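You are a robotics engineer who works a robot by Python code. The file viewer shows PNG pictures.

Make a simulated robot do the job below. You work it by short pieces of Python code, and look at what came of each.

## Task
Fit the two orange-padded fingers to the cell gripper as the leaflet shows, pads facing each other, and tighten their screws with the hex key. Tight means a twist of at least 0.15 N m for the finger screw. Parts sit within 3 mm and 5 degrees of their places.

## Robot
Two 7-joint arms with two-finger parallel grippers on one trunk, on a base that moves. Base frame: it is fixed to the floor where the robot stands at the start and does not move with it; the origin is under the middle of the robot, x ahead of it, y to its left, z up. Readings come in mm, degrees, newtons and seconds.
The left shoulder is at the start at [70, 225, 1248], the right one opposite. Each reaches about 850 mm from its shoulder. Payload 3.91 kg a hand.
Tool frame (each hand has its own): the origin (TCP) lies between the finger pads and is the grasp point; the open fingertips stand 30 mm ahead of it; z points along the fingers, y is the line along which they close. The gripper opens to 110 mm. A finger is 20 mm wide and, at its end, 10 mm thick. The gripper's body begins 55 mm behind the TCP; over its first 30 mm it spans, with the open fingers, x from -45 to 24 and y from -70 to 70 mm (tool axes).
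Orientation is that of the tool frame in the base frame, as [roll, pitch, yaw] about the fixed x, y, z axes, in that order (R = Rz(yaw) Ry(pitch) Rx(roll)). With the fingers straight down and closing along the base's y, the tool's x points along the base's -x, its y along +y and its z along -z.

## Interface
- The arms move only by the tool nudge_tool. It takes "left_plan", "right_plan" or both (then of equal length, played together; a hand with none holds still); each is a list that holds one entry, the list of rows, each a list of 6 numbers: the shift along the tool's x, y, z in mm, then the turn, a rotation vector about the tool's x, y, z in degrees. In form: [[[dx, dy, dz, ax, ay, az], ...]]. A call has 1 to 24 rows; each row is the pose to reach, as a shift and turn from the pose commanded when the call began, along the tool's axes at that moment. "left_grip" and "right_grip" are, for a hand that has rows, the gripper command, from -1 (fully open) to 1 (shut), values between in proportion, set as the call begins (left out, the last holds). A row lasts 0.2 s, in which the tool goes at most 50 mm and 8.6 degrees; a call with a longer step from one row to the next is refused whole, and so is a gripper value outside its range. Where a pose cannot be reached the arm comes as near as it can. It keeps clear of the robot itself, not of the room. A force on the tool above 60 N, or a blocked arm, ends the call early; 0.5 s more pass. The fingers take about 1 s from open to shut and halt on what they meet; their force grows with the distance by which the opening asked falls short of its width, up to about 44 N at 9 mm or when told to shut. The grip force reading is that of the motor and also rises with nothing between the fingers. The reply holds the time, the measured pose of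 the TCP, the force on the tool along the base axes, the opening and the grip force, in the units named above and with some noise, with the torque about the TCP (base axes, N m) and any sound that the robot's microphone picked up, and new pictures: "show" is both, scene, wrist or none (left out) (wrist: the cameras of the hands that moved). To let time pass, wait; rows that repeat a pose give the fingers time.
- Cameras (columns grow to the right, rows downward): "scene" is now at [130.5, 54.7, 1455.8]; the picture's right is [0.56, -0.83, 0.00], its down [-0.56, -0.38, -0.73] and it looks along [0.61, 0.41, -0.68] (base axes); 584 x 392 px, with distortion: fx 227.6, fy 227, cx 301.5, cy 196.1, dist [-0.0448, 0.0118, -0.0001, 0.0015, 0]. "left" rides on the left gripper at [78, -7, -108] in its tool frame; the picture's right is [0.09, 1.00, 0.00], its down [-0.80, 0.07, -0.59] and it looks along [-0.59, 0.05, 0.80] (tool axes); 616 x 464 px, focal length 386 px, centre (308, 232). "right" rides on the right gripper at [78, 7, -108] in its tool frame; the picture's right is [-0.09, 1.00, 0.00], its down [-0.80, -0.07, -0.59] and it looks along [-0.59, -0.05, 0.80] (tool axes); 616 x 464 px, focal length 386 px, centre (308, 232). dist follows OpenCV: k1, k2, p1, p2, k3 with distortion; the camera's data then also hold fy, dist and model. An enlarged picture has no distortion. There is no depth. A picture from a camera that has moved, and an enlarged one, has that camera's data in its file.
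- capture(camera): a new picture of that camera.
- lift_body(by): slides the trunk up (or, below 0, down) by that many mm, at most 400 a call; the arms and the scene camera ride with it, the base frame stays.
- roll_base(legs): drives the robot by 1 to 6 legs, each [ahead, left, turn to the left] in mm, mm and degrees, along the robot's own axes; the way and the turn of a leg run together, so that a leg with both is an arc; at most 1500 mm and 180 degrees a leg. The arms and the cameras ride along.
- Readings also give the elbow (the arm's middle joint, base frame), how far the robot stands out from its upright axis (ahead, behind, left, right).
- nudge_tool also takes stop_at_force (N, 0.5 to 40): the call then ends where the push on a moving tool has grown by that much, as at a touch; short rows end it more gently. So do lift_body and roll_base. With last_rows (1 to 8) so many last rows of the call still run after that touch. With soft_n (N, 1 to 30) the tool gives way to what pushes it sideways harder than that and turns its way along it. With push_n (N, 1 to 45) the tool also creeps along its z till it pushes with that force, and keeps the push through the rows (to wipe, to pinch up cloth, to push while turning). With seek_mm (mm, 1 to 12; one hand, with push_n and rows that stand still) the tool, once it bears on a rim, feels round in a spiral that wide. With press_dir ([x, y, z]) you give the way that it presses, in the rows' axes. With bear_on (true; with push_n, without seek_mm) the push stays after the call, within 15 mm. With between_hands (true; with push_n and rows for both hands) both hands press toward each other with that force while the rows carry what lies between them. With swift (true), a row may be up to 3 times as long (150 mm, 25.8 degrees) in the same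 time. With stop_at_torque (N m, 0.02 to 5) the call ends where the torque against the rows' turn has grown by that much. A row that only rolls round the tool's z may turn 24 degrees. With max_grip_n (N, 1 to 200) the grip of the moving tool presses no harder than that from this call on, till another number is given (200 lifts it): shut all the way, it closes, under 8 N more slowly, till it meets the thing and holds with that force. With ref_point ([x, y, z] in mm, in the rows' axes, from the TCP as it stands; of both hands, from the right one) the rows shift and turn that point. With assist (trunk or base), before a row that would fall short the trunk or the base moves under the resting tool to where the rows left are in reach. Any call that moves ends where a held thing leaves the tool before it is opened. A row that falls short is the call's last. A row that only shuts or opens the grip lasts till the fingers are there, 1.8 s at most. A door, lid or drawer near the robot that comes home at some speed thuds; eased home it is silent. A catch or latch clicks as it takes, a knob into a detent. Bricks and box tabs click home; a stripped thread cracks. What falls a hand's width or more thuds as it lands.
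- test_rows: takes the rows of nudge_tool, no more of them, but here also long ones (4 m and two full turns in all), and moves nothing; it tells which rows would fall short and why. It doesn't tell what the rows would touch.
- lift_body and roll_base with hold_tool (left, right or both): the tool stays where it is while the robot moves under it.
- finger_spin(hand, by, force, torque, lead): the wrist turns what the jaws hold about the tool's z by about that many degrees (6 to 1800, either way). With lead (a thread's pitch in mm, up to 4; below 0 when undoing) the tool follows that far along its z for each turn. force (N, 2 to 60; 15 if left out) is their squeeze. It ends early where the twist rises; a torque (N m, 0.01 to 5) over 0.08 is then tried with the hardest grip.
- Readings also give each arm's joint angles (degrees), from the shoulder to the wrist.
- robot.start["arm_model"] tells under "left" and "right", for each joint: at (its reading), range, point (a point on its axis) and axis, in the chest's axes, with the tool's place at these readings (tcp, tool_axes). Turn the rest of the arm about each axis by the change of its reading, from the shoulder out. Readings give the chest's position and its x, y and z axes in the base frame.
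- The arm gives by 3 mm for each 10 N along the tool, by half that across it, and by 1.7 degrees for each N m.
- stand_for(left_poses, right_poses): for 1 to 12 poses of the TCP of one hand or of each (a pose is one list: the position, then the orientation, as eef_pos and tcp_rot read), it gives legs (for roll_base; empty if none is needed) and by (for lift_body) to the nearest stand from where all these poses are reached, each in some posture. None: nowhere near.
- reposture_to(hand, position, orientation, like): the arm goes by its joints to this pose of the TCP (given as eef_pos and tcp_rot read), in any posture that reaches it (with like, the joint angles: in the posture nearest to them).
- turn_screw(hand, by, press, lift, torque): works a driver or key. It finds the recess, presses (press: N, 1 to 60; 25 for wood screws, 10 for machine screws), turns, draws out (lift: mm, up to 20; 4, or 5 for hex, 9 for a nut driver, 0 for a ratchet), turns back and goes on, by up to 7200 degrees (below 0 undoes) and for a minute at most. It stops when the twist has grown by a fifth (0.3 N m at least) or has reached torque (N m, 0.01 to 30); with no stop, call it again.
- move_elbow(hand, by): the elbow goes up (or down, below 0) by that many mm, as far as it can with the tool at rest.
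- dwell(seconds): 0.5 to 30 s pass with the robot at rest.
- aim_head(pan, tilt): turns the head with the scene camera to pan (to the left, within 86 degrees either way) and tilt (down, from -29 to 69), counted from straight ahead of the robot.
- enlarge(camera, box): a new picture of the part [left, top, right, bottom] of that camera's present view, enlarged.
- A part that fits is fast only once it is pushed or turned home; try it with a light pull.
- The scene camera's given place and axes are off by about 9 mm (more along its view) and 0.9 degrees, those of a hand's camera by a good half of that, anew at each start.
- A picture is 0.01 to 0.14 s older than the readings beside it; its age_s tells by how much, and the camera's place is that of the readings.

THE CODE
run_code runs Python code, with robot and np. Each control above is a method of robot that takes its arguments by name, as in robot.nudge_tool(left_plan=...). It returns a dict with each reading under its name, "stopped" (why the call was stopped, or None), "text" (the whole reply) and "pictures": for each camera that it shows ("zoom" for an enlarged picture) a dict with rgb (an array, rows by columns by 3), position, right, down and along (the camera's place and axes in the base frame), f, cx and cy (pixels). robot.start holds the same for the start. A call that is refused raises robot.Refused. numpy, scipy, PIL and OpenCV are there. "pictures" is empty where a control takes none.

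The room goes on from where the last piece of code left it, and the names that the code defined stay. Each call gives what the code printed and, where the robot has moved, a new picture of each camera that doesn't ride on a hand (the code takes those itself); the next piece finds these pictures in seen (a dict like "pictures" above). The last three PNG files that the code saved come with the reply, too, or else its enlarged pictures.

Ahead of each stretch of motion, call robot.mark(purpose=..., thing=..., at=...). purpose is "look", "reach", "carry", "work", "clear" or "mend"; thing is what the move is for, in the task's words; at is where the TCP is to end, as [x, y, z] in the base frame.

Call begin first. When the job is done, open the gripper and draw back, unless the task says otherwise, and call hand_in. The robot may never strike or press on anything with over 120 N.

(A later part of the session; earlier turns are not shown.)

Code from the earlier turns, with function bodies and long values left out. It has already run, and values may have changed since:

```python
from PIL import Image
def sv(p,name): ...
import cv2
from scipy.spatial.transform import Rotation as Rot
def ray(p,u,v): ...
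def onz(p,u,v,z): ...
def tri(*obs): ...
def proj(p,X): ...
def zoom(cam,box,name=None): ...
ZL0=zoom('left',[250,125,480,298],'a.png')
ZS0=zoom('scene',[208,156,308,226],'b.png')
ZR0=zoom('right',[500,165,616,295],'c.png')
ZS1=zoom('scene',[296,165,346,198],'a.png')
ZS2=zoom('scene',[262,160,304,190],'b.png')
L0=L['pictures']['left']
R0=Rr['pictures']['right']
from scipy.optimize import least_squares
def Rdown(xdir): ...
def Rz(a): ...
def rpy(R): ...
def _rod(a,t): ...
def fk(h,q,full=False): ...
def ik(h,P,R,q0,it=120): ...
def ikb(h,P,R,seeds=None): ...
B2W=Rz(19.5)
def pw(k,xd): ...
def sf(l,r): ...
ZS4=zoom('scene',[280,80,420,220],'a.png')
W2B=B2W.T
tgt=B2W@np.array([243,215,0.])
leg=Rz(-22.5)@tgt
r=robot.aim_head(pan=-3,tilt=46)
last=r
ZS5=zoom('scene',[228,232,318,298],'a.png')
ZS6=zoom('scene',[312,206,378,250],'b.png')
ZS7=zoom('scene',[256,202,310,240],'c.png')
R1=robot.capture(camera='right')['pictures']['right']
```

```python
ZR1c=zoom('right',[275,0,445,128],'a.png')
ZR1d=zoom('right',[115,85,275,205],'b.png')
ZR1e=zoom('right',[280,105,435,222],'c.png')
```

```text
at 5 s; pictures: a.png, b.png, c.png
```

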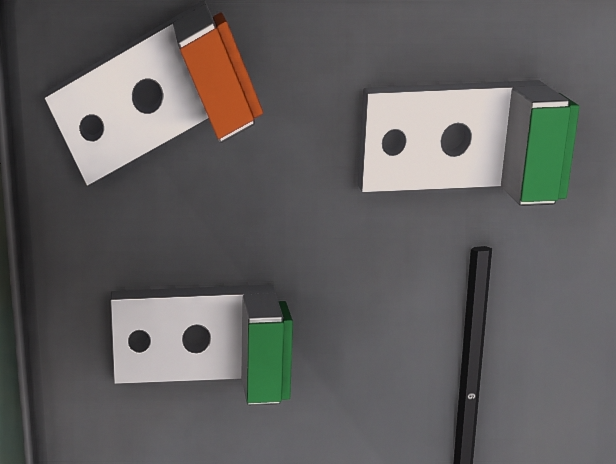

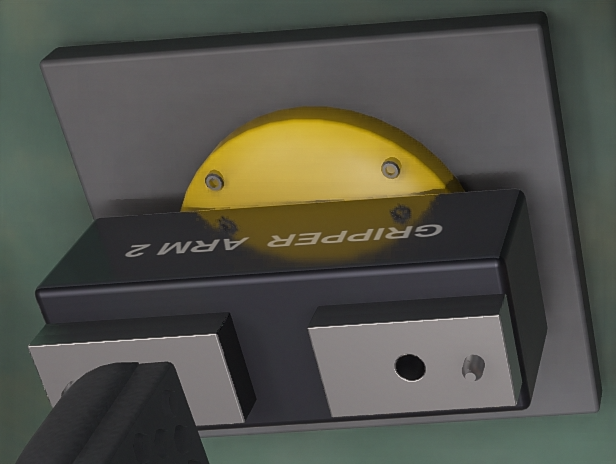

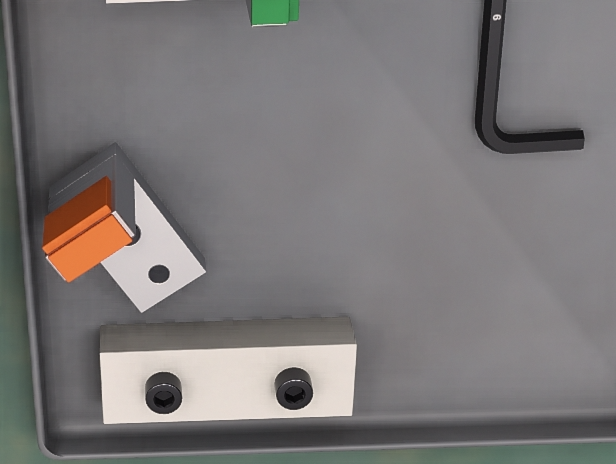

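```python
from scipy.ndimage import map_coordinates
def gray(p): return np.asarray(p['rgb']).astype(float).mean(2)
def hole(p,u,v,rmax=30,verbose=False):
    g=cv2.GaussianBlur(gray(p),(0,0),0.7);c=np.array([u,v],float)
    for it in range(2):
        pts=[]
        for a in np.linspace(0,2*np.pi,48,endpoint=False):
            rs=np.arange(2,rmax,0.25);d=np.array([np.cos(a),np.sin(a)])
            pr=map_coordinates(g,[c[1]+rs*d[1],c[0]+rs*d[0]],order=1,mode='nearest');gr=np.gradient(pr);i=gr.argmax()
            lo,hi=max(0,i-6),min(len(rs),i+7);w=np.clip(gr[lo:hi],0,None)**2
            pts.append(c+d*(rs[lo:hi]@w)/(w.sum()+1e-9))
        pts=np.array(pts,np.float32)
        for k in range(3):
            e=cv2.fitEllipse(pts);th=np.radians(e[2]);q=(pts-e[0])@np.array([[np.cos(th),-np.sin(th)],[np.sin(th),np.cos(th)]])
            er=np.abs(np.hypot(q[:,0]/(e[1][0]/2),q[:,1]/(e[1][1]/2))-1);pts=pts[er<=max(np.percentile(er,85),0.02)]
        c=np.array(e[0])
    if verbose: print(np.round(c,1),np.round(e[1],1))
    return c if not verbose else (c,e[1])
OBS=[]  # (point, cam, view, pic, u, v, sigma px)
def ob(name,cam,view,p,u,v,s=1.2,h=0):
    if h:
        c=hole(p,u,v,h)
        if np.linalg.norm(c-(u,v))<max(3,h*.2): u,v=c;s=min(s,0.5)
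        else: print('refine off',name,view,c,(u,v))
    OBS.append((name,cam,view,{k:x for k,x in p.items() if k!='rgb'},u,v,s))
for n,a,b,c,d in [('Ab',(341,316),None,(360.5,321),(147.5,96)),('As',(373,313),(106,219),(403,302),(91.5,127.5)),('G1b',(208,270),(357,179),(139,283),(456,139.5)),('G1s',(236,275),(314,188),(184,283),(394,142)),('G2b',(362,231),(207,315),(338.5,159.5),(196,339)),('G2s',(391,237),(168,323),(380.5,160),(139,341))]:
    ob(n,'scene','s0',ZS0,*a,h=12)
    if b: ob(n,'left','l0',ZL0,*b,h=16)
    ob(n,'scene','s1',ZS5,*c,h=16);ob(n,'right','r1',ZR1c,*d,h=22)
ob('Bs','scene','s1',ZS7,340,242.5,h=18);ob('Bs','right','r1',ZR1e,159,274,h=15)
ob('jLh','scene','s0',ZS1,161,84,h=22);ob('jLh','right','r0',ZR0,579,328,h=20);ob('jLh','scene','s1',ZS6,154.5,115.5,h=22);ob('jLh','right','r1',ZR1d,410,368,h=22)
ob('jRh','scene','s0',ZS1,439,123,h=22);ob('jRh','scene','s1',ZS6,433,109.5,h=22)
for n,a,b,c in [('sL',(197,100),(185,96),(294,394)),('sR',(340,124),(342,96),(164,398)),('bFL',(116,141),(108,153),(357,344)),('bFR',(397,188),(417,154),(100,352)),('bBL',(150,85),(119,75),(352,415)),('bBR',(425,130),(418,76),(104,423))]:
    ob(n,'scene','s0',ZS2,*a);ob(n,'scene','s1',ZS7,*b);ob(n,'right','r1',ZR1e,*c)
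for n,a,b,c in [('LFL',(50,101),(57,159),(500,314)),('LFR',(246,128),(255,154),(307,327)),('LBL',(76,42),(50,78),(514,405)),('LBR',(263,67),(240,74),(331,417)),('RFL',(335,142),(348,152),(217,333)),('RFR',(540,171),(546,149),(28,346)),('RBL',(350,79),(331,72),(245,422)),('RBR',(549,106),(521,68),None)]:
    ob(n,'scene','s0',ZS1,*a);ob(n,'scene','s1',ZS6,*b)
    if c: ob(n,'right','r1',ZR1d,*c)
ob('LFR','right','r0',ZR0,497,324)
ob('k6','scene','s0',ZS0,244.5,186);ob('k6','left','l0',ZL0,408.5,309.5);ob('k6','scene','s1',ZS5,139.5,114.5);ob('k6','right','r1',ZR1c,471,396)
LEVEL=[['Ab','As','G1b','G1s','G2b','G2s','Bs','Bb'],['jLh','jRh','LFL','LFR','LBL','LBR','RFL','RFR','RBL','RBR'],['sL','sR'],['bFL','bFR','bBL','bBR']]
def camR(p):
    U,_,Vt=np.linalg.svd(np.c_[p['right'],p['down'],p['along']]);return U@Vt
CAL={c:np.zeros(6) for c in('scene','left','right')};PTS={};VERR={}
def corr(p,cam,view=None,e=None):
    if e is None: e=CAL[cam]+(VERR.get(view,0) if view else 0)
    R=camR(p);q=dict(p);q['position']=np.array(p['position'])+R@e[:3];R2=R@Rot.from_rotvec(np.radians(e[3:])).as_matrix()
    q['right'],q['down'],q['along']=R2.T;return q
EXTRA=[]
def BA(verbose=True):
    names=sorted({o[0] for o in OBS if len({x[2] for x in OBS if x[0]==o[0]})>1});O=[o for o in OBS if o[0] in names]
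    views=sorted({o[2] for o in O});cams=['scene','left','right']
    X0=np.array([PTS[n] if n in PTS else tri(*[(o[3],o[4],o[5]) for o in O if o[0]==n])[0] for n in names])
    ip=np.array([names.index(o[0]) for o in O]);ic=np.array([cams.index(o[1]) for o in O]);iv=np.array([views.index(o[2]) for o in O])
    Rs=np.array([camR(o[3]) for o in O]);Ps=np.array([o[3]['position'] for o in O]);F=np.array([o[3]['f'] for o in O]);UV=np.array([[o[4]-o[3]['cx'],o[5]-o[3]['cy']] for o in O]);S=np.array([o[6] for o in O])
    sc=np.array([[5,5,7,.55,.55,.55],[3,3,4,.3,.3,.3],[3,3,4,.3,.3,.3]])
    sv_=np.array([[1,1,1,.12,.12,.12] if v in('s0','l0','r0','s1') else [.25,.25,.25,.06,.06,.06] for v in views])
    def un(x): return x[:18].reshape(3,6),x[18:18+6*len(views)].reshape(-1,6),x[18+6*len(views):].reshape(-1,3)
    def rp(x):
        C,V,X=un(x);e=C[ic]+V[iv]
        d=np.einsum('nji,nj->ni',Rs,X[ip]-Ps)-e[:,:3];d=Rot.from_rotvec(np.radians(e[:,3:])).inv().apply(d)
        return (F[:,None]*d[:,:2]/d[:,2:]-UV)/S[:,None]
    def f(x):
        C,V,X=un(x);lv=[]
        for g in LEVEL:
            z=np.array([X[names.index(n),2] for n in g if n in names])
            if len(z): lv+=list((z-z.mean())/0.1)
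        ex=[np.ravel(fn(dict(zip(cams,C)),dict(zip(names,X)))) for fn in EXTRA]
        return np.concatenate([rp(x).ravel(),(C/sc).ravel(),(V/sv_).ravel(),lv]+ex)
    s=least_squares(f,np.r_[np.ravel([CAL[c] for c in cams]),np.zeros(6*len(views)),X0.ravel()],loss='soft_l1',f_scale=2)
    C,V,X=un(s.x);sd=un(np.sqrt(np.diag(np.linalg.inv(s.jac.T@s.jac))))
    CAL.update(dict(zip(cams,C)));VERR.update(dict(zip(views,V)));PTS.update(dict(zip(names,X)))
    rr=np.linalg.norm(rp(s.x),axis=1)
    print('rms',rr.std().round(2),rr.mean().round(2),'worst',[(O[i][0],O[i][2],round(float(rr[i]),1)) for i in np.argsort(-rr)[:4]])
    for i,c in enumerate(cams): print(c,C[i],'+-',sd[0][i])
    if verbose:
        for i,v in enumerate(views): print(v,V[i])
        for i,n in enumerate(names):
            if verbose is True or n in verbose: print(n,X[i],sd[2][i])
BA()
for a,b in [('Ab','As'),('G1b','G1s'),('G2b','G2s'),('jLh','jRh'),('sL','sR'),('LFL','RFR'),('LFL','LFR'),('LFL','LBL')]:
    d=PTS[b]-PTS[a];print(a,b,np.linalg.norm(d).round(2),np.degrees(np.arctan2(d[1],d[0])).round(2))
```

```text
rms 0.4 0.47 worst [('LFR', 's0', 1.8), ('RBL', 's0', 1.8), ('RFR', 's0', 1.7), ('LFR', 'r0', 1.6)]
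scene [ 2.61  1.65 11.47 -0.25 -0.54 -0.1 ] +- [2.44 2.5  3.04 0.19 0.19 0.17]
left [-0.17  1.47 -5.2   0.01  0.    0.3 ] +- [2.3  2.39 3.02 0.23 0.24 0.2 ]
right [ 2.08 -1.5   0.66 -0.06 -0.09  0.16] +- [2.27 2.19 2.87 0.22 0.18 0.15]
l0 [-0.02  0.16 -0.27  0.    0.    0.04]
r0 [ 0.01  0.32 -0.07 -0.04  0.01  0.01]
r1 [ 0.01 -0.03  0.01  0.01 -0.01  0.  ]
s0 [ 0.26  0.1  -0.1  -0.04 -0.03 -0.01]
s1 [-0.16 -0.03  0.29  0.03  0.    0.  ]
Ab [489.69 443.77 895.15] [2.73 2.26 3.32]
As [502.95 430.09 895.15] [2.76 2.25 3.32]
Bs [660.66 504.45 895.15] [3.26 2.55 3.32]
G1b [473.29 538.28 895.15] [2.74 2.41 3.32]
G1s [479.58 520.33 895.15] [2.74 2.38 3.32]
G2b [553.7  481.33 895.15] [2.89 2.38 3.32]
G2s [560.   463.36 895.15] [2.9  2.36 3.32]
LBL [659.43 415.69 984.5 ] [3.   2.37 3.13]
LBR [679.53 363.96 984.5 ] [3.05 2.37 3.13]
LFL [631.66 405.58 984.51] [2.9  2.33 3.13]
LFR [651.97 353.25 984.5 ] [2.95 2.32 3.13]
RBL [688.78 339.57 984.52] [3.08 2.38 3.13]
RBR [709.1  287.11 984.51] [3.16 2.41 3.13]
RFL [661.29 328.87 984.52] [2.98 2.34 3.13]
RFR [681.63 276.3  984.48] [3.05 2.39 3.13]
bBL [690.32 587.58 904.26] [3.49 2.81 3.56]
bBR [719.9  502.49 904.26] [3.57 2.65 3.55]
bFL [662.19 577.62 904.25] [3.37 2.75 3.55]
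bFR [691.79 492.32 904.26] [3.44 2.59 3.55]
jLh [655.9  383.73 984.51] [2.96 2.34 3.13]
jRh [684.71 308.81 984.51] [3.05 2.36 3.13]
k6 [545.67 578.82 891.  ] [2.98 2.65 3.65]
sL [682.49 561.12 913.97] [3.44 2.73 3.55]
sR [697.58 517.7  913.96] [3.48 2.65 3.55]
Ab As 19.05 -45.88
G1b G1s 19.03 -70.69
G2b G2s 19.04 -70.68
jLh jRh 80.27 -68.96
sL sR 45.96 -70.83
LFL RFR 138.6 -68.87
LFL LFR 56.13 -68.78
LFL LBL 29.55 20.02
at 5 s; pictures: none, as the robot has not moved
```

```python
FR1=zoom('right',[90,165,200,248],'a.png')
FR2=zoom('right',[420,140,530,223],'b.png')
def toolcam(h,p,rd=None,e=None):
    # camera p expressed in tool frame (nominal mount + calibration)
    s=1 if h=='left' else -1
    Rn=MOUNT[h]
    q=dict(p);q['position']=np.array([78.,-7*s,-108]) if h not in MPOS else MPOS[h];q['right'],q['down'],q['along']=Rn.T
    return corr(q,h,e=e)
def Rof(rd,h): return Rot.from_euler('xyz',rd[h+'_tcp_rot'],degrees=True).as_matrix()
MOUNT={};MPOS={}
for h,p,rd in (('left',L0,robot.start),('right',R0,robot.start),('right',R1,last)):
    Rt=Rof(rd,h);print(h,Rt.T@(p['position']-np.array(rd[h+'_eef_pos'])));print((Rt.T@camR(p)*100).round(2))
    MOUNT[h]=Rt.T@camR(p)
for p,s in ((FR1,-1),(FR2,1)):
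    print([proj(toolcam('right',p),[x,55*s,30]) for x in (10,-10)],[proj(toolcam('right',p),[10,65*s,30])])
ZS8=zoom('scene',[195,100,345,200],'c.png')
```

```text
left [  78.27   -7.13 -108.42]
[[  9.04 -79.96 -59.37]
 [ 99.59   7.19   5.49]
 [ -0.12 -59.63  80.28]]
right [  77.3    7.6 -109.5]
[[ -8.69 -80.13 -59.19]
 [ 99.62  -6.96  -5.2 ]
 [  0.05 -59.42  80.43]]
right [  77.13    8.02 -110.18]
[[ -8.91 -80.04 -59.28]
 [ 99.6   -7.3   -5.11]
 [ -0.24 -59.5   80.37]]
[array([407.12,  70.96]), array([489.34, 300.84])] [array([270.78,  82.59])]
[array([126.34,  77.31]), array([ 95.4 , 325.43])] [array([274.63,  64.66])]
at 5 s; pictures: a.png, b.png, c.png
```

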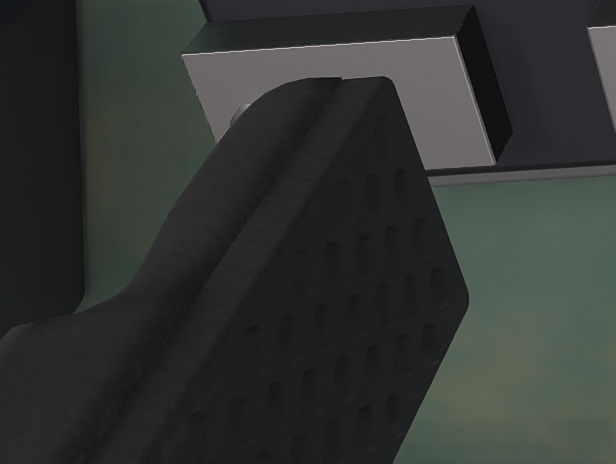

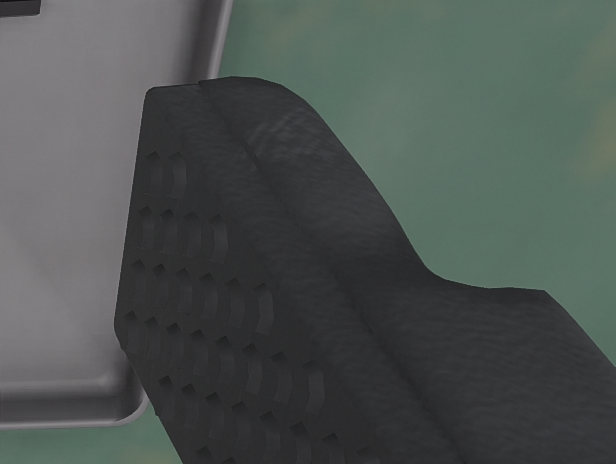

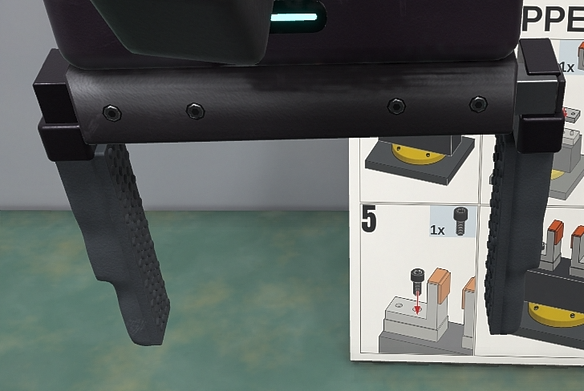

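```python
from scipy.spatial.transform import Slerp
from scipy.ndimage import gaussian_filter1d
def C_(p,cam,view=None): return corr(p,cam,view)
def frame(b,s):
    u=s-b;u[2]=0;u/=np.linalg.norm(u);return np.c_[u,np.cross([0,0,1],u),[0,0,1]]
Fg=frame(PTS['G2b'].copy(),PTS['G2s'].copy());a=C_(ZS5,'scene','s1');b=C_(ZR1c,'right','r1')
for n,s,r_ in [('foot end near',(399,189),(111,299)),('foot end far',(401,132),(115,383)),('inner near',(302,189),(243,295)),('inner far',(307,132),(241,378)),('top in near',(297,160),(249,318)),('top out near',(272,160),(281,317)),('top in far',(303,102),(248,404)),('pad near',(265,155),(292,320))]:
    X,e=tri((a,*s),(b,*r_));print(n,Fg.T@(X-PTS['G2b']),e)
o,d=ray(a,397,197);o=Fg.T@(o-PTS['G2b']);d=Fg.T@d;print('foot bottom',o+d*(-14-o[1])/d[1])
# nominal mounts
def _m(s):
    al=np.array([-78,7*s,0.]);al=al/np.linalg.norm(al)*0.5952;al[2]=0.8036;rt=np.array([7*s,78,0.]);rt/=np.linalg.norm(rt);al/=np.linalg.norm(al);return np.c_[rt,np.cross(al,rt),al]
MOUNT={'left':_m(1),'right':_m(-1)};MPOS={'left':np.array([78.,-7,-108]),'right':np.array([78.,7,-108])}
def pose_of(h,p):
    R=camR(p)@MOUNT[h].T;return np.array(p['position'])-R@MPOS[h],R
def pose(h): return pose_of(h,robot.capture(camera=h)['pictures'][h])
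def path(h,wps,n=None,vmm=42,vdeg=7.8,blend=0.06,start=None):
    P0,R0_=start or pose(h);Ps=np.array([P0]+[np.array(w[0],float) for w in wps]);Rs=Rot.from_matrix([R0_]+[w[1] for w in wps])
    seg=np.maximum(np.maximum(np.linalg.norm(np.diff(Ps,axis=0),axis=1)/vmm,np.degrees((Rs[:-1].inv()*Rs[1:]).magnitude())/vdeg),1e-3)
    s=np.r_[0,np.cumsum(seg)];tot=s[-1];s/=tot
    if n is None: n=int(min(24,np.ceil(tot+1.3)))
    w=np.ones(n)
    if n>2: w[0]=.5;w[-1]=.35
    if n>5: w[-2]=.85
    t=np.clip(np.cumsum(w)/w.sum(),0,1)
    g=np.linspace(0,1,401);D=np.c_[[np.interp(g,s,Ps[:,i]) for i in range(3)]].T
    if len(wps)>1 and blend:
        E=np.r_[2*D[0]-D[:0:-1],D,2*D[-1]-D[-2::-1]];D=gaussian_filter1d(E,blend*400,axis=0)[400:801]
    Pt=np.c_[[np.interp(t,g,D[:,i]) for i in range(3)]].T;Rt=Slerp(s,Rs)(t)
    return [[float(x) for x in np.r_[R0_.T@(Pt[i]-P0),np.degrees((Rot.from_matrix(R0_).inv()*Rt[i]).as_rotvec())]] for i in range(n)]
def gw(w): return float(np.clip(1-2*w/110,-1,1))
def brief(r,h):
    print('t',r['time'],'stopped',r['stopped'],'| pos',r[h+'_eef_pos'],'rot',r[h+'_tcp_rot'],'F',r[h+'_force'],'M',r[h+'_moment'],'w',r[h+'_width'],'gf',r[h+'_grasp_force'],'q',r[h+'_joint angles'])
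    known=('time','left_','right_','trunk','robot x','stands','chest','head')
    for l in r['text'].split('\n'):
        if not l.startswith(known) or 'mean' in l: print('   >>',l)
def go(h,wps,grip=None,n=None,vmm=42,vdeg=7.8,blend=0.06,**kw):
    global last
    a={h+'_plan':[path(h,wps,n,vmm,vdeg,blend)]}
    if grip is not None: a[h+'_grip']=grip
    last=robot.nudge_tool(**a,**kw);brief(last,h);P,R=pose(h)
    print('   cam-pose',P,'err',P-wps[-1][0],'rot err',np.degrees(Rot.from_matrix(R@wps[-1][1].T).as_rotvec()));return last
def test(h,wps,**k):
    print(robot.test_rows(**{h+'_plan':[path(h,wps,**k)]})['text'])
def ang(d): return float(np.degrees(np.arctan2(d[1],d[0])))
FA=frame(PTS['Ab'].copy(),PTS['As'].copy());hovA=PTS['Ab']+FA@np.array([-21,0,100]);RA=Rdown(ang(FA[:,0]))
print(pose('right'),hovA)
test('right',[(hovA,RA)])
```

```text
foot end near [ 27.88 -13.14  -2.41] [0.09, 0.09]
foot end far [27.78 14.15 -0.89] [0.15, 0.15]
inner near [-15.79 -11.87  -5.23] [0.11, 0.11]
inner far [-15.27  14.22  -1.17] [0.04, 0.04]
top in near [-15.57 -12.26  22.19] [0.24, 0.24]
top out near [-26.   -12.31  22.38] [0.14, 0.14]
top in far [-15.18  14.03  25.55] [0.45, 0.45]
pad near [-28.71 -12.61  27.24] [0.11, 0.11]
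foot bottom [ 26.88 -14.    -8.27]
(array([ 501.11,  436.33, 1262.86]), array([[-0.93, -0.38, -0.  ],
       [-0.38,  0.93, -0.  ],
       [ 0.  ,  0.  , -1.  ]])) [475.07 458.84 995.15]
every row is in reach
at 5 s; pictures: scene
```

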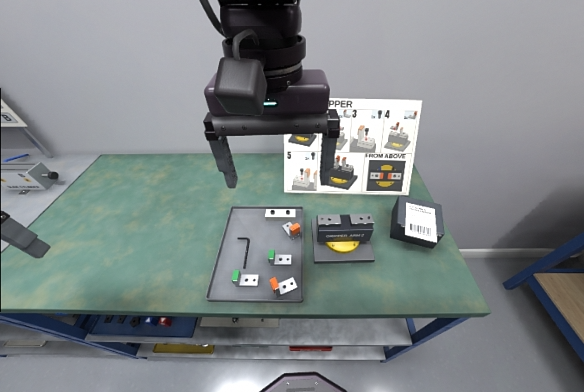

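```python
robot.mark(purpose="reach",thing="orange-padded finger",at=list(hovA))
go('right',[(hovA,RA)],grip=gw(50))
R2=robot.capture(camera='right')['pictures']['right'];sv(R2,'a.png')
def zat(cam,X,half,name=None):
    p=robot.capture(camera=cam)['pictures'][cam];u,v=proj(corr(p,cam),X);H,W=p['rgb'].shape[:2]
    hv=half*H/W;u=np.clip(u,half,W-half);v=np.clip(v,hv,H-hv)
    return zoom(cam,[u-half,v-hv,u+half,v+hv],name)
ZR2=zat('right',PTS['Ab']+[0,0,12],75,'b.png')
```

```text
t 9.0 stopped None | pos [473.5, 457.3, 992.3] rot [-179.9, 0.0, -46.0] F [-0.9, -0.1, 0.2] M [0.01, 0.0, 0.0] w 50.4 gf 0.0 q [129.3, -3.2, -122.8, 111.3, -44.2, 24.9, 91.4]
   >> right joints allow a turn about the tool's z of: [90.0, -100.0]
   cam-pose [474.28 458.88 993.99] err [-0.79  0.04 -1.15] rot err [ 0.   -0.12 -0.02]
at 9 s; pictures: scene, a.png, b.png
```

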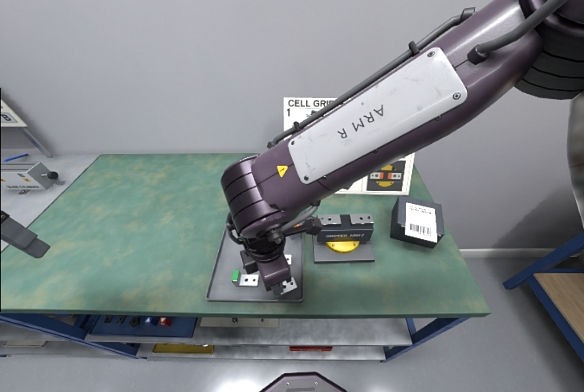

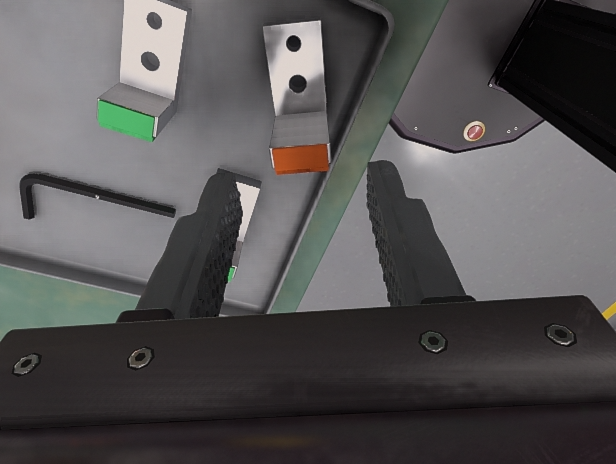

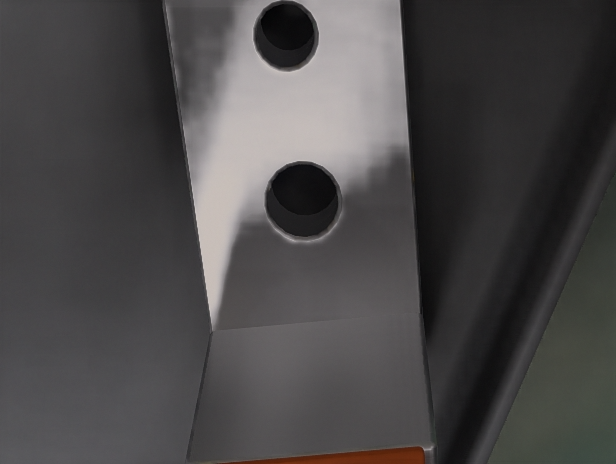

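```python
ZR2a=zoom('right',[185,10,410,180],'a.png')
ZR2b=zoom('right',[10,0,310,226],'b.png')
FR3=zoom('right',[205,130,405,280],'c.png')
for n in ('Ab','As'): print(n,proj(C_(ZR2,'right'),PTS[n]))
for n in ('G2b','G2s','k6'): print(n,proj(C_(ZR2b,'right'),PTS[n]))
```

```text
Ab [310.95 205.06]
As [294.01  40.51]
G2b [293.17 128.51]
G2s [302.05  45.5 ]
k6 [182.96 404.49]
at 9 s; pictures: a.png, b.png, c.png
```

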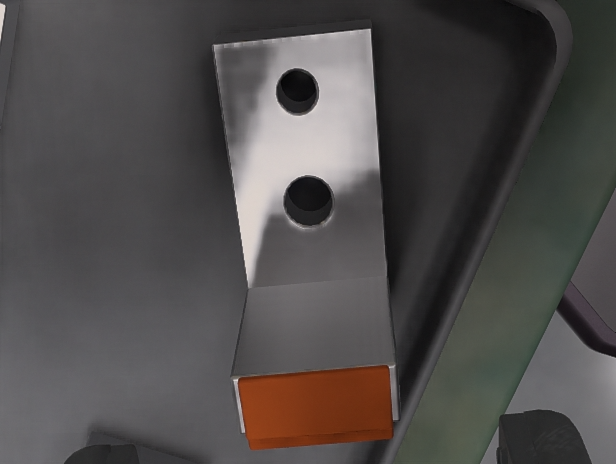

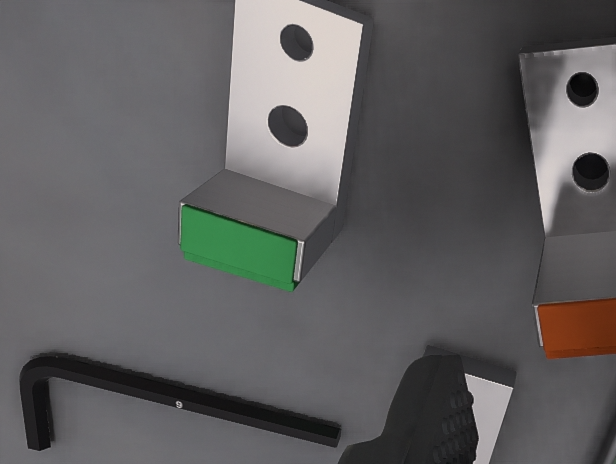

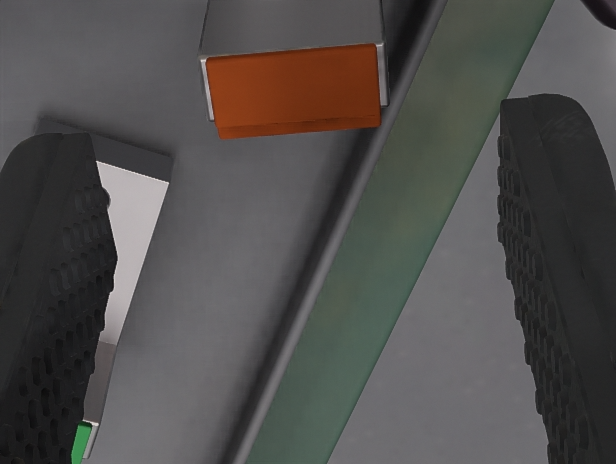

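```python
ob('Ab','right','r2',ZR2,303.5,200.5,s=1);ob('As','right','r2',ZR2,286,35.5,s=1)
ob('G2b','right','r2',ZR2b,288,126,h=28);ob('G2s','right','r2',ZR2b,296.5,43,h=25);ob('k6','right','r2',ZR2b,179,404.5)
for n,a,b,c in [('Ac1',(214,44),(87,185),(411,265)),('Ac2',(371,29),(45,98),(436,323))]:
    ob(n,'right','r2',ZR2a,*a);ob(n,'right','r1',ZR1c,*b);ob(n,'scene','s1',ZS5,*c)
LEVEL[0]+=['Ac1','Ac2']
def tipcon(h,items):
    ws=sorted({i[1] for i in items})
    def res(e,nu):
        return np.concatenate([proj(toolcam(h,p,e=e),[x+nu[0 if x>0 else 1],s*(w/2+nu[3]+nu[4+ws.index(w)]),30+nu[2]])-uv for p,w,x,s,uv in items])
    sg=np.r_[.5,.5,.5,1,[.1]*len(ws)];r0=res(CAL[h],0*sg);J=np.array([res(CAL[h],np.eye(len(sg))[i]*sg[i])-r0 for i in range(len(sg))]).T
    Wt=np.linalg.inv(np.linalg.cholesky(J@J.T+2**2*np.eye(len(r0))))
    return lambda C,X: Wt@res(C[h],0*sg), res
_s=lambda p:{k:x for k,x in p.items() if k!='rgb'}
tipsR=[(_s(FR1),110,10,-1,(390,76)),(_s(FR1),110,-10,-1,(472,300)),(_s(FR2),110,10,1,(146,88)),(_s(FR2),110,-10,1,(113,332)),(_s(FR3),50.3,10,-1,(90.5,133.5)),(_s(FR3),50.3,10,1,(501,99)),(_s(FR3),50.3,-10,-1,(118,258))]
cR,resR=tipcon('right',tipsR);EXTRA[:]=[cR]
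BA(['Ab','As','jRh','jLh','sR','k6']);print(resR(CAL['right'],np.zeros(6)))
FA=frame(PTS['Ab'].copy(),PTS['As'].copy());print(ang(FA[:,0]),np.linalg.norm(PTS['Ab']-PTS['As']))
for n in('Ac1','Ac2'):print(FA.T@(PTS[n]-PTS['Ab']))
def onplane(p,u,v,O,F,ax,val):
    o,d=ray(p,u,v);o=F.T@(o-O);d=F.T@d;return o+d*(val-o[ax])/d[ax]
a=C_(ZR2a,'right','r2')
print('inner',[onplane(a,*uv,PTS['Ab'],FA,2,0) for uv in[(248,289),(387,277)]])
print('top',[onplane(a,*uv,PTS['Ab'],FA,0,-15) for uv in[(232,377),(395,363)]])
print('bottom',[onplane(a,*uv,PTS['Ab'],FA,0,27.5) for uv in[(222,33),(371,19)]])
print('top outer',[onplane(a,*uv,PTS['Ab'],FA,2,40) for uv in[(243,433),(397,419),(250,450)]])
```

```text
rms 0.39 0.48 worst [('RBL', 's0', 1.8), ('LFR', 's0', 1.7), ('RFR', 's0', 1.7), ('LFR', 'r0', 1.6)]
scene [ 3.23  2.11 13.43 -0.18 -0.63 -0.26] +- [1.57 1.59 1.37 0.15 0.15 0.13]
left [-0.33  1.39 -3.71 -0.04  0.05  0.17] +- [1.9  1.92 1.57 0.22 0.22 0.17]
right [ 2.24 -2.37  1.81 -0.2  -0.   -0.05] +- [0.35 0.59 0.97 0.13 0.11 0.06]
l0 [-0.04  0.15 -0.21 -0.01  0.01  0.03]
r0 [-0.02  0.83 -0.07 -0.11  0.01  0.05]
r1 [ 0.01 -0.04 -0.01  0.02 -0.01  0.02]
r2 [-0.   -0.    0.03 -0.    0.01 -0.  ]
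s0 [ 0.52 -0.01  0.2  -0.04 -0.01 -0.01]
s1 [-0.38  0.1   0.    0.03 -0.01  0.  ]
Ab [490.46 443.95 894.89] [0.38 0.43 1.14]
As [503.73 430.38 894.89] [0.38 0.43 1.14]
jLh [656.43 384.65 984.26] [0.6  0.53 1.23]
jRh [685.49 309.97 984.26] [0.64 0.62 1.24]
k6 [545.53 578.66 891.49] [0.57 0.76 1.4 ]
sR [697.78 518.53 913.81] [0.98 0.78 1.53]
[ 11.38  -4.65  11.82   2.57 -12.18  -3.38 -12.1    1.91   5.24  -3.74
  -8.02  -1.08   6.86   1.74]
-45.63936256054676 18.98008015898046
[27.87 13.54  0.  ]
[ 27.67 -13.67   0.01]
inner [array([-15.53,  13.85,  -0.  ]), array([-15.67, -13.66,   0.  ])]
top [array([-15.  ,  13.44,  42.43]), array([-15.  , -13.48,  42.48])]
bottom [array([ 27.5 ,  13.47, -14.17]), array([ 27.5 , -13.99, -12.09])]
top outer [array([-26.56,  13.49,  40.  ]), array([-26.35, -13.25,  40.  ]), array([-29.95,  12.75,  40.  ])]
at 9 s; pictures: none, as the robot has not moved
```

```python
gA=PTS['Ab']+FA@np.array([-20.5,0,46]);RA=Rdown(ang(FA[:,0]))
robot.mark(purpose="reach",thing="orange-padded finger",at=list(gA))
go('right',[(gA,RA)],vmm=22)
def grip(h,g,**kw):
    global last
    last=robot.nudge_tool(**{h+'_plan':[[[0]*6]],h+'_grip':g},**kw);brief(last,h);return last
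ZR3=zat('right',PTS['Ab']+FA@[8,0,0],75,'a.png')
for n in ('Ab','As'): print(n,proj(C_(ZR3,'right'),PTS[n]))
grip('right',1)
ZR4=zat('right',PTS['Ab']+FA@[8,0,0],75,'b.png')
for n in ('Ab','As'): print(n,proj(C_(ZR4,'right'),PTS[n]))
sv(robot.capture(camera='right')['pictures']['right'],'c.png')
```

```text
t 10.8 stopped None | pos [476.7, 455.7, 938.8] rot [-180.0, 0.0, -46.0] F [-0.8, -0.8, -0.8] M [-0.01, 0.0, 0.03] w 50.4 gf 0.0 q [122.8, -6.6, -127.9, 109.1, -41.3, 18.6, 90.8]
   >> right joints allow a turn about the tool's z of: [90.0, -70.0]
   cam-pose [475.87 455.72 939.8 ] err [-0.25 -2.89 -1.08] rot err [-0.03 -0.08 -0.24]
Ab [320.32 312.89]
As [296.37 115.65]
t 11.8 stopped None | pos [476.2, 455.6, 940.2] rot [179.9, -0.1, -46.0] F [0.9, 0.7, 3.0] M [-0.01, 0.0, 0.0] w 27.6 gf 44.2 q [122.8, -6.6, -127.9, 109.0, -41.4, 19.0, 90.7]
   >> left_mean force: [-0.16, 0.11, -0.14]
   >> right_mean force: [0.16, -0.22, 1.15]
   >> right joints allow a turn about the tool's z of: [90.0, -70.0]
Ab [320.46 312.52]
As [296.41 117.51]
at 12 s; pictures: scene, a.png, b.png, c.png
```

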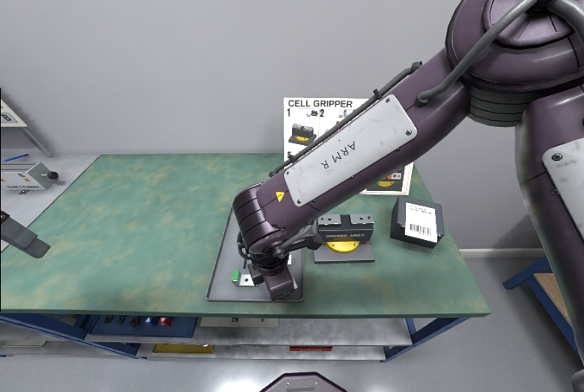

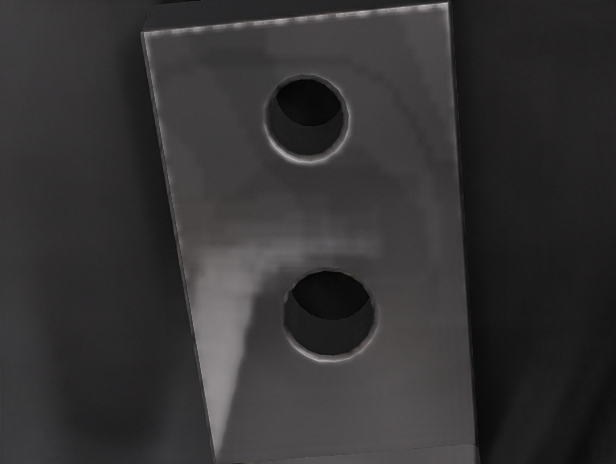

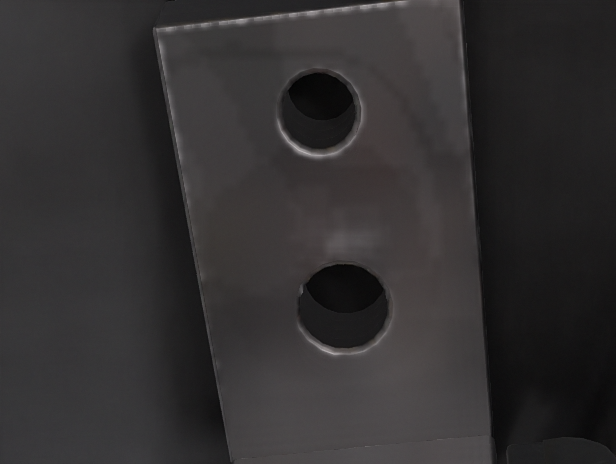

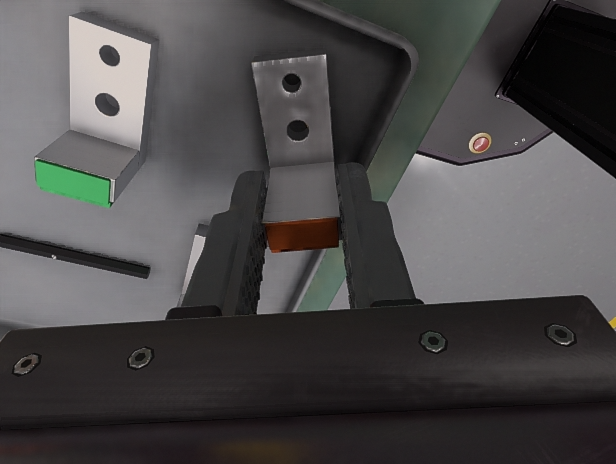

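```python
ob('Ab','right','r3',ZR3,330,314,s=1.5);ob('As','right','r3',ZR3,306.5,118.5,s=1.5);ob('Ac1','right','r3',ZR3,142,32,s=2);ob('Ac2','right','r3',ZR3,449,2,s=2)
PgA,RgA=pose_of('right',ZR4)
FR_=frame(PTS['jLh'].copy(),PTS['jRh'].copy());RJ=Rdown(ang(FR_[:,0]))
hov=PTS['jRh']+FR_@np.array([-20.5-36,0,56+30])
robot.mark(purpose="carry",thing="orange-padded finger",at=list(PTS['jRh']+FR_@np.array([-20.5,0,56])))
go('right',[(PgA+[8,-8,70],RA),(np.r_[PgA[:2]*.62+hov[:2]*.38,hov[2]+8],Rdown(-56)),(hov,RJ)],vmm=38,blend=0.08)
R5=robot.capture(camera='right')['pictures']['right'];sv(R5,'a.png')
ZR5=zoom('right',[195,0,395,150],'b.png')
for n in ('jRh','RFR','RBR'): print(n,proj(C_(ZR5,'right'),PTS[n]))
```

```text
t 14.3 stopped None | pos [669.0, 362.8, 1070.1] rot [-179.9, 0.0, -68.8] F [-0.3, 0.2, -1.1] M [0.0, 0.0, -0.02] w 27.6 gf 44.3 q [129.1, 21.2, -127.6, 97.3, -64.0, 32.8, 72.6]
   >> right joints allow a turn about the tool's z of: [100.0, -250.0]
   cam-pose [ 669.02  364.62 1070.79] err [4.02 1.99 0.52] rot err [-0.05 -0.14  0.07]
jRh [330.1   25.42]
RFR [ 423.08 -252.87]
RBR [ 190.48 -224.35]
at 14 s; pictures: scene, a.png, b.png
```

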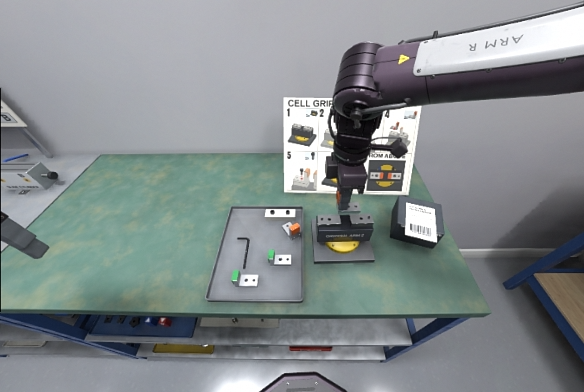

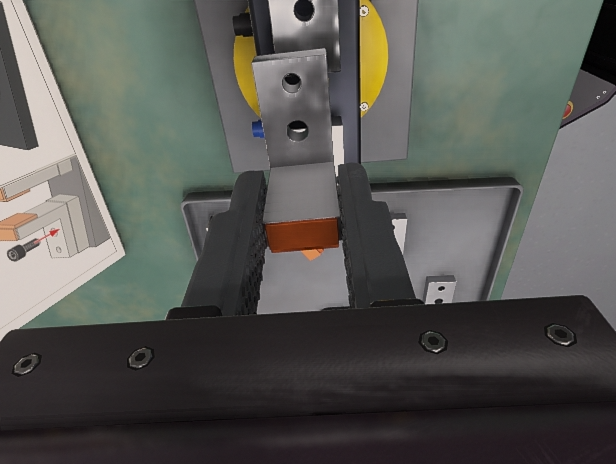

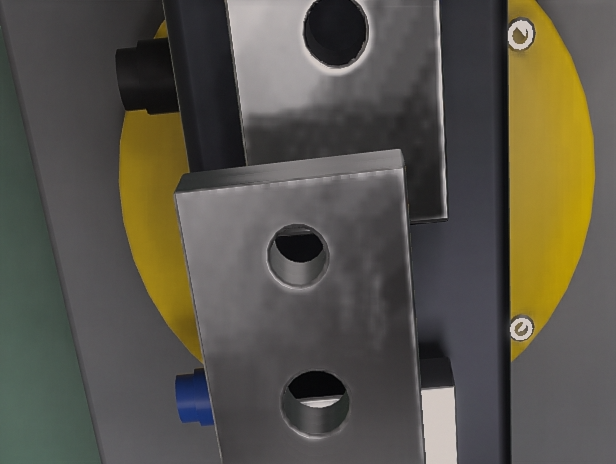

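```python
ZS9=zoom('scene',[318,186,384,232],'a.png')
ZR5b=zoom('right',[205,40,385,175],'b.png')
ZR5c=zoom('right',[250,0,370,90],'c.png')
```

```text
at 14 s; pictures: a.png, b.png, c.png
```

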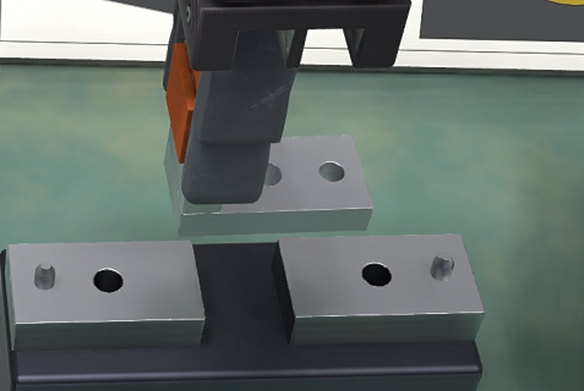

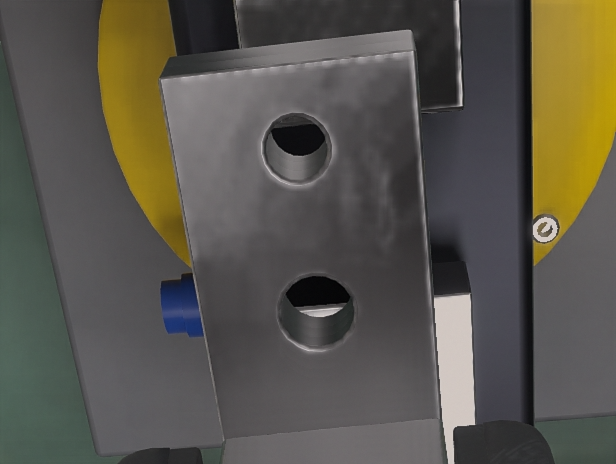

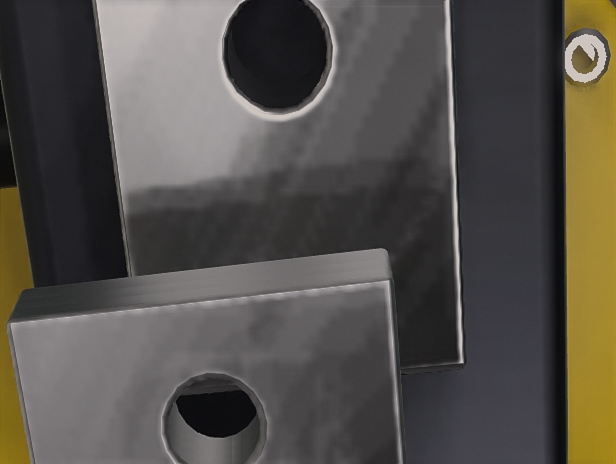

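```python
import inspect
ob('jRh','right','r5',ZR5c,277.5,52,s=2);ob('RFL','right','r5',ZR5c,464,363,s=3);ob('LFR','right','r5',ZR5b,471,293,s=2)
ob('jLh','scene','s2',ZS9,108,280,h=22);ob('jRh','scene','s2',ZS9,376,274,h=22)
for n,uv in dict(LFR=(203,317),LBR=(190,240),RBL=(279,238),RBR=(460,234),RFR=(484,313),RFL=(295,316),LFL=(14,322)).items(): ob(n,'scene','s2',ZS9,*uv)
for n,a,b in [('Hs',(297,148.5),(331.5,171.5)),('Hc2',(415,51),(372,207)),('Hc1',(160,79),(354,134))]:
    ob(n,'right','r5',ZR5b,*a,s=1.5);ob(n,'scene','s2',ZS9,*b)
BA.__code__=BA.__code__.replace(co_consts=tuple(BA.__code__.co_consts))
def VS(v): return [1,1,1,.12,.12,.12] if v[0]=='s' or v in('l0','r0') else [.5,.5,.5,.1,.1,.1]
def BA(verbose=True):
    names=sorted({o[0] for o in OBS if len({x[2] for x in OBS if x[0]==o[0]})>1});O=[o for o in OBS if o[0] in names]
    views=sorted({o[2] for o in O});cams=['scene','left','right']
    X0=np.array([PTS[n] if n in PTS else tri(*[(o[3],o[4],o[5]) for o in O if o[0]==n])[0] for n in names])
    ip=np.array([names.index(o[0]) for o in O]);ic=np.array([cams.index(o[1]) for o in O]);iv=np.array([views.index(o[2]) for o in O])
    Rs=np.array([camR(o[3]) for o in O]);Ps=np.array([o[3]['position'] for o in O]);F=np.array([o[3]['f'] for o in O]);UV=np.array([[o[4]-o[3]['cx'],o[5]-o[3]['cy']] for o in O]);S=np.array([o[6] for o in O])
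    sc=np.array([[5,5,8,.55,.55,.55],[3,3,4,.3,.3,.3],[3,3,4,.3,.3,.3]]);sv_=np.array([VS(v) for v in views])
    def un(x): return x[:18].reshape(3,6),x[18:18+6*len(views)].reshape(-1,6),x[18+6*len(views):].reshape(-1,3)
    def rp(x):
        C,V,X=un(x);e=C[ic]+V[iv]
        d=np.einsum('nji,nj->ni',Rs,X[ip]-Ps)-e[:,:3];d=Rot.from_rotvec(np.radians(e[:,3:])).inv().apply(d)
        return (F[:,None]*d[:,:2]/d[:,2:]-UV)/S[:,None]
    def f(x):
        C,V,X=un(x);lv=[]
        for g in LEVEL:
            z=np.array([X[names.index(n),2] for n in g if n in names])
            if len(z): lv+=list((z-z.mean())/0.1)
        ex=[np.ravel(fn(dict(zip(cams,C)),dict(zip(names,X)))) for fn in EXTRA]
        return np.concatenate([rp(x).ravel(),(C/sc).ravel(),(V/sv_).ravel(),lv]+ex)
    s=least_squares(f,np.r_[np.ravel([CAL[c] for c in cams]),np.ravel([VERR.get(v,np.zeros(6)) for v in views]),X0.ravel()],loss='soft_l1',f_scale=2,max_nfev=25)
    C,V,X=un(s.x);sd=un(np.sqrt(np.diag(np.linalg.inv(s.jac.T@s.jac))))
    CAL.update(dict(zip(cams,C)));VERR.update(dict(zip(views,V)));PTS.update(dict(zip(names,X)))
    rr=np.linalg.norm(rp(s.x),axis=1)
    print('mean',rr.mean().round(2),'worst',[(O[i][0],O[i][2],round(float(rr[i]),1)) for i in np.argsort(-rr)[:4]])
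    for i,c in enumerate(cams): print(c,C[i],'+-',sd[0][i])
    for i,v in enumerate(views):
        if verbose is True or v in verbose: print(v,V[i])
    for i,n in enumerate(names):
        if verbose is True or n in verbose: print(n,X[i],sd[2][i])
BA(['r1','r2','r3','r5','s2','Ab','As','jRh','jLh','Hs','Hc1','Hc2','sR','RFL','RFR','RBR'])
print(np.linalg.norm(PTS['Ab']-PTS['As']),np.linalg.norm(PTS['jLh']-PTS['jRh']),ang(PTS['jRh']-PTS['jLh']))
FA=frame(PTS['Ab'].copy(),PTS['As'].copy())
for n in('Ac1','Ac2'):print(FA.T@(PTS[n]-PTS['Ab']))
tc=toolcam('right',ZR5b)
for z in (44,45,46):
    pts=[onz(tc,*uv,z) for uv in[(316,312),(297,148.5),(160,79),(415,51),(224,438),(440,418)]];print(z,np.array(pts)[:,:2].ravel(),np.linalg.norm(pts[0]-pts[1]),np.linalg.norm(pts[2]-pts[3]))
print('bottom',[onplane(tc,*uv,np.zeros(3),np.eye(3),0,onz(tc,*uv0,45)[0]) for uv,uv0 in[((170,57),(160,79)),((412,30),(415,51))]])
FR_=frame(PTS['jLh'].copy(),PTS['jRh'].copy());a=C_(ZS9,'scene','s2')
print('pin base',FR_.T@(onz(a,441,273,PTS['jRh'][2])-PTS['jRh']),'pin top',onplane(a,445,258,PTS['jRh'],FR_,1,0),'foot bottom',onplane(a,368,229,PTS['Hc2'],FR_,1,0))
```

```text
mean 0.51 worst [('RBL', 's0', 2.3), ('LFR', 's0', 2.1), ('RFR', 's0', 2.1), ('LFR', 's2', 1.8)]
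scene [ 3.    2.33 13.55 -0.19 -0.65 -0.32] +- [1.42 1.57 1.39 0.15 0.14 0.12]
left [-0.41  1.17 -3.78 -0.03  0.05  0.15] +- [1.91 1.92 1.61 0.21 0.22 0.17]
right [ 2.19 -2.41  1.72 -0.2   0.01 -0.06] +- [0.37 0.59 0.95 0.14 0.12 0.06]
r1 [ 0.03 -0.24  0.04  0.06 -0.02  0.02]
r2 [ 0.32  0.13  0.17 -0.03  0.06  0.  ]
r3 [-0.3   0.06 -0.05 -0.01 -0.04 -0.  ]
r5 [-0.12 -0.15 -0.12  0.02 -0.04  0.02]
s2 [-0.06  0.05  0.   -0.   -0.03 -0.05]
Ab [489.95 443.75 895.09] [0.43 0.51 1.15]
As [503.2  430.22 895.11] [0.42 0.5  1.15]
Hc1 [ 699.45  326.85 1025.83] [0.53 0.64 1.24]
Hc2 [ 674.07  316.78 1025.18] [0.48 0.61 1.16]
Hs [ 683.53  330.   1025.02] [0.49 0.62 1.17]
RBR [709.17 288.58 984.6 ] [0.63 0.67 1.12]
RFL [661.4  329.74 984.59] [0.5  0.58 1.12]
RFR [681.7  277.69 984.57] [0.57 0.65 1.12]
jLh [655.64 384.61 984.6 ] [0.48 0.54 1.12]
jRh [684.79 310.06 984.61] [0.5  0.59 1.13]
sR [696.87 518.29 914.19] [0.93 0.8  1.49]
18.938525349049915 80.04535928301475 -68.64266368635714
[27.77 13.59  0.01]
[ 27.62 -13.69   0.02]
44 [ 18.94  -0.43  37.71  -0.54  46.1  -14.23  46.47  12.92   3.56 -13.65
   3.92  13.47] 18.76275119223783 27.154567329034084
45 [ 18.54  -0.49  37.43  -0.61  45.88 -14.39  46.25  12.95   3.06 -13.81
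   3.42  13.49] 18.88852002753689 27.3365874534301
46 [ 18.14  -0.56  37.16  -0.67  45.66 -14.54  46.03  12.97   2.55 -13.96
   2.92  13.52] 19.014288862835958 27.518607577826106
bottom [array([ 45.88, -14.44,  55.12]), array([46.25, 13.  , 55.22])]
pin base [19.52  0.13  0.  ] pin top [19.11  0.    7.34] foot bottom [ 0.53  0.   -9.59]
at 14 s; pictures: none, as the robot has not moved
```

```python
hb=np.array([18.45,-0.5,55.3])  # big hole, underside, in tool frame
RJ=Rdown(ang(FR_[:,0])-0.3)
seatA=PTS['jRh']-RJ@hb;print(seatA)
robot.mark(purpose="carry",thing="orange-padded finger",at=list(seatA))
go('right',[(seatA+[0,0,12],RJ)],vmm=16)
def draw(p,Xs,name,col=(255,0,0)):
    im=np.ascontiguousarray(np.asarray(p['rgb']).astype(np.uint8)).copy()
    for X in Xs:
        u,v=proj(p,X);cv2.drawMarker(im,(int(round(u)),int(round(v))),col,cv2.MARKER_CROSS,9,1)
    Image.fromarray(im).save(name)
ZR6=zoom('right',[225,30,365,135]);ZS10=zoom('scene',[330,194,384,232])
Xs=[PTS[n] for n in('RFR','RBR','RFL','jRh')]
draw(C_(ZR6,'right'),Xs,'a.png');draw(C_(ZS10,'scene'),Xs,'b.png')
print([proj(C_(ZR6,'right'),X) for X in Xs])
```

```text
[ 677.69  327.1  1039.91]
t 15.5 stopped None | pos [676.2, 327.3, 1050.7] rot [-179.9, 0.4, -68.9] F [0.7, 0.2, -0.8] M [0.01, 0.04, -0.04] w 27.6 gf 43.5 q [126.8, 28.4, -127.6, 101.0, -65.4, 27.7, 69.1]
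   >> right joints allow a turn about the tool's z of: [110.0, -250.0]
   cam-pose [ 674.62  328.17 1051.77] err [-3.07  1.08 -0.14] rot err [0.39 0.12 0.2 ]
[array([420.87,  10.3 ]), array([101.13,  44.12]), array([455.88, 566.88]), array([297.41, 339.52])]
at 15 s; pictures: scene, a.png, b.png
```

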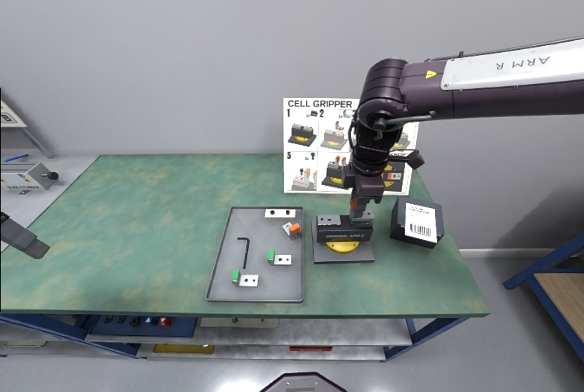

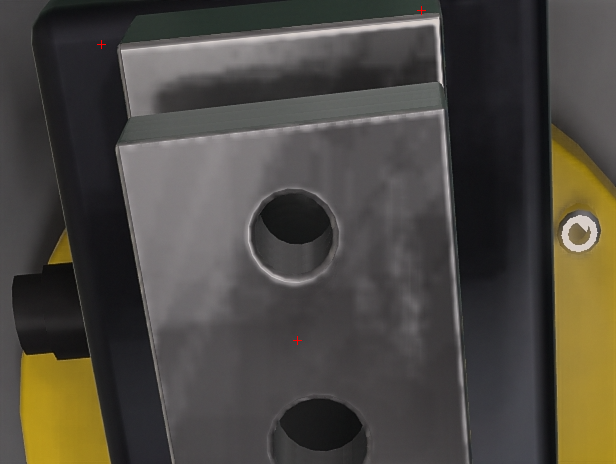

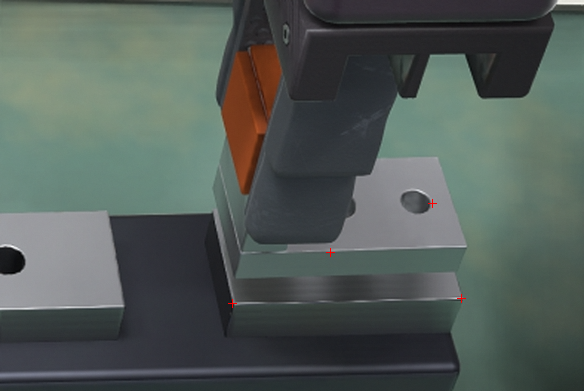

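```python
a=C_(ZR6,'right');P,R=pose_of('right',ZR6);zj=PTS['jRh'][2]
c=[onz(a,*uv,zj) for uv in[(119,44),(440,13)]]
print('jaw corners seen',[FR_.T@(x-PTS['jRh']) for x in c],'model',[FR_.T@(PTS[n]-PTS['jRh']) for n in('RBR','RFR')])
sh=np.mean(c,0)-(PTS['RBR']+PTS['RFR'])/2
tc=toolcam('right',ZR6);f=[P+R@onz(tc,*uv,45.3) for uv in[(116,147),(446,108),(293.5,235)]]
print('foot rel jaw',[FR_.T@(x-sh-PTS['jRh']) for x in f])
s=C_(ZS10,'scene')
print('scene jaw',[FR_.T@(onz(s,*uv,zj)-PTS['jRh']) for uv in[(234,304),(462,299)]],[FR_.T@(PTS[n]-PTS['jRh']) for n in('RFL','RFR')])
print('scene foot',[FR_.T@(onz(s,*uv,zj+22)-PTS['jRh']) for uv in[(437,157),(466,246),(415.5,201.5)]])
```

```text
jaw corners seen [array([28.74, 13.24,  0.  ]), array([ 28.65, -16.39,   0.  ])] model [array([28.88, 14.89, -0.01]), array([ 29.02, -14.66,  -0.03])]
foot rel jaw [array([25.07, 13.36, 21.52]), array([ 25.61, -14.24,  21.5 ]), array([16.67, -0.57, 21.57])]
scene jaw [array([-26.31, -14.96,   0.  ]), array([ 29.05, -15.02,   0.  ])] [array([-26.84, -14.61,  -0.02]), array([ 29.02, -14.66,  -0.03])]
scene foot [array([24.43, 11.43, 22.  ]), array([ 24.75, -15.9 ,  22.  ]), array([16.01, -2.22, 22.  ])]
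at 15 s; pictures: none, as the robot has not moved
```

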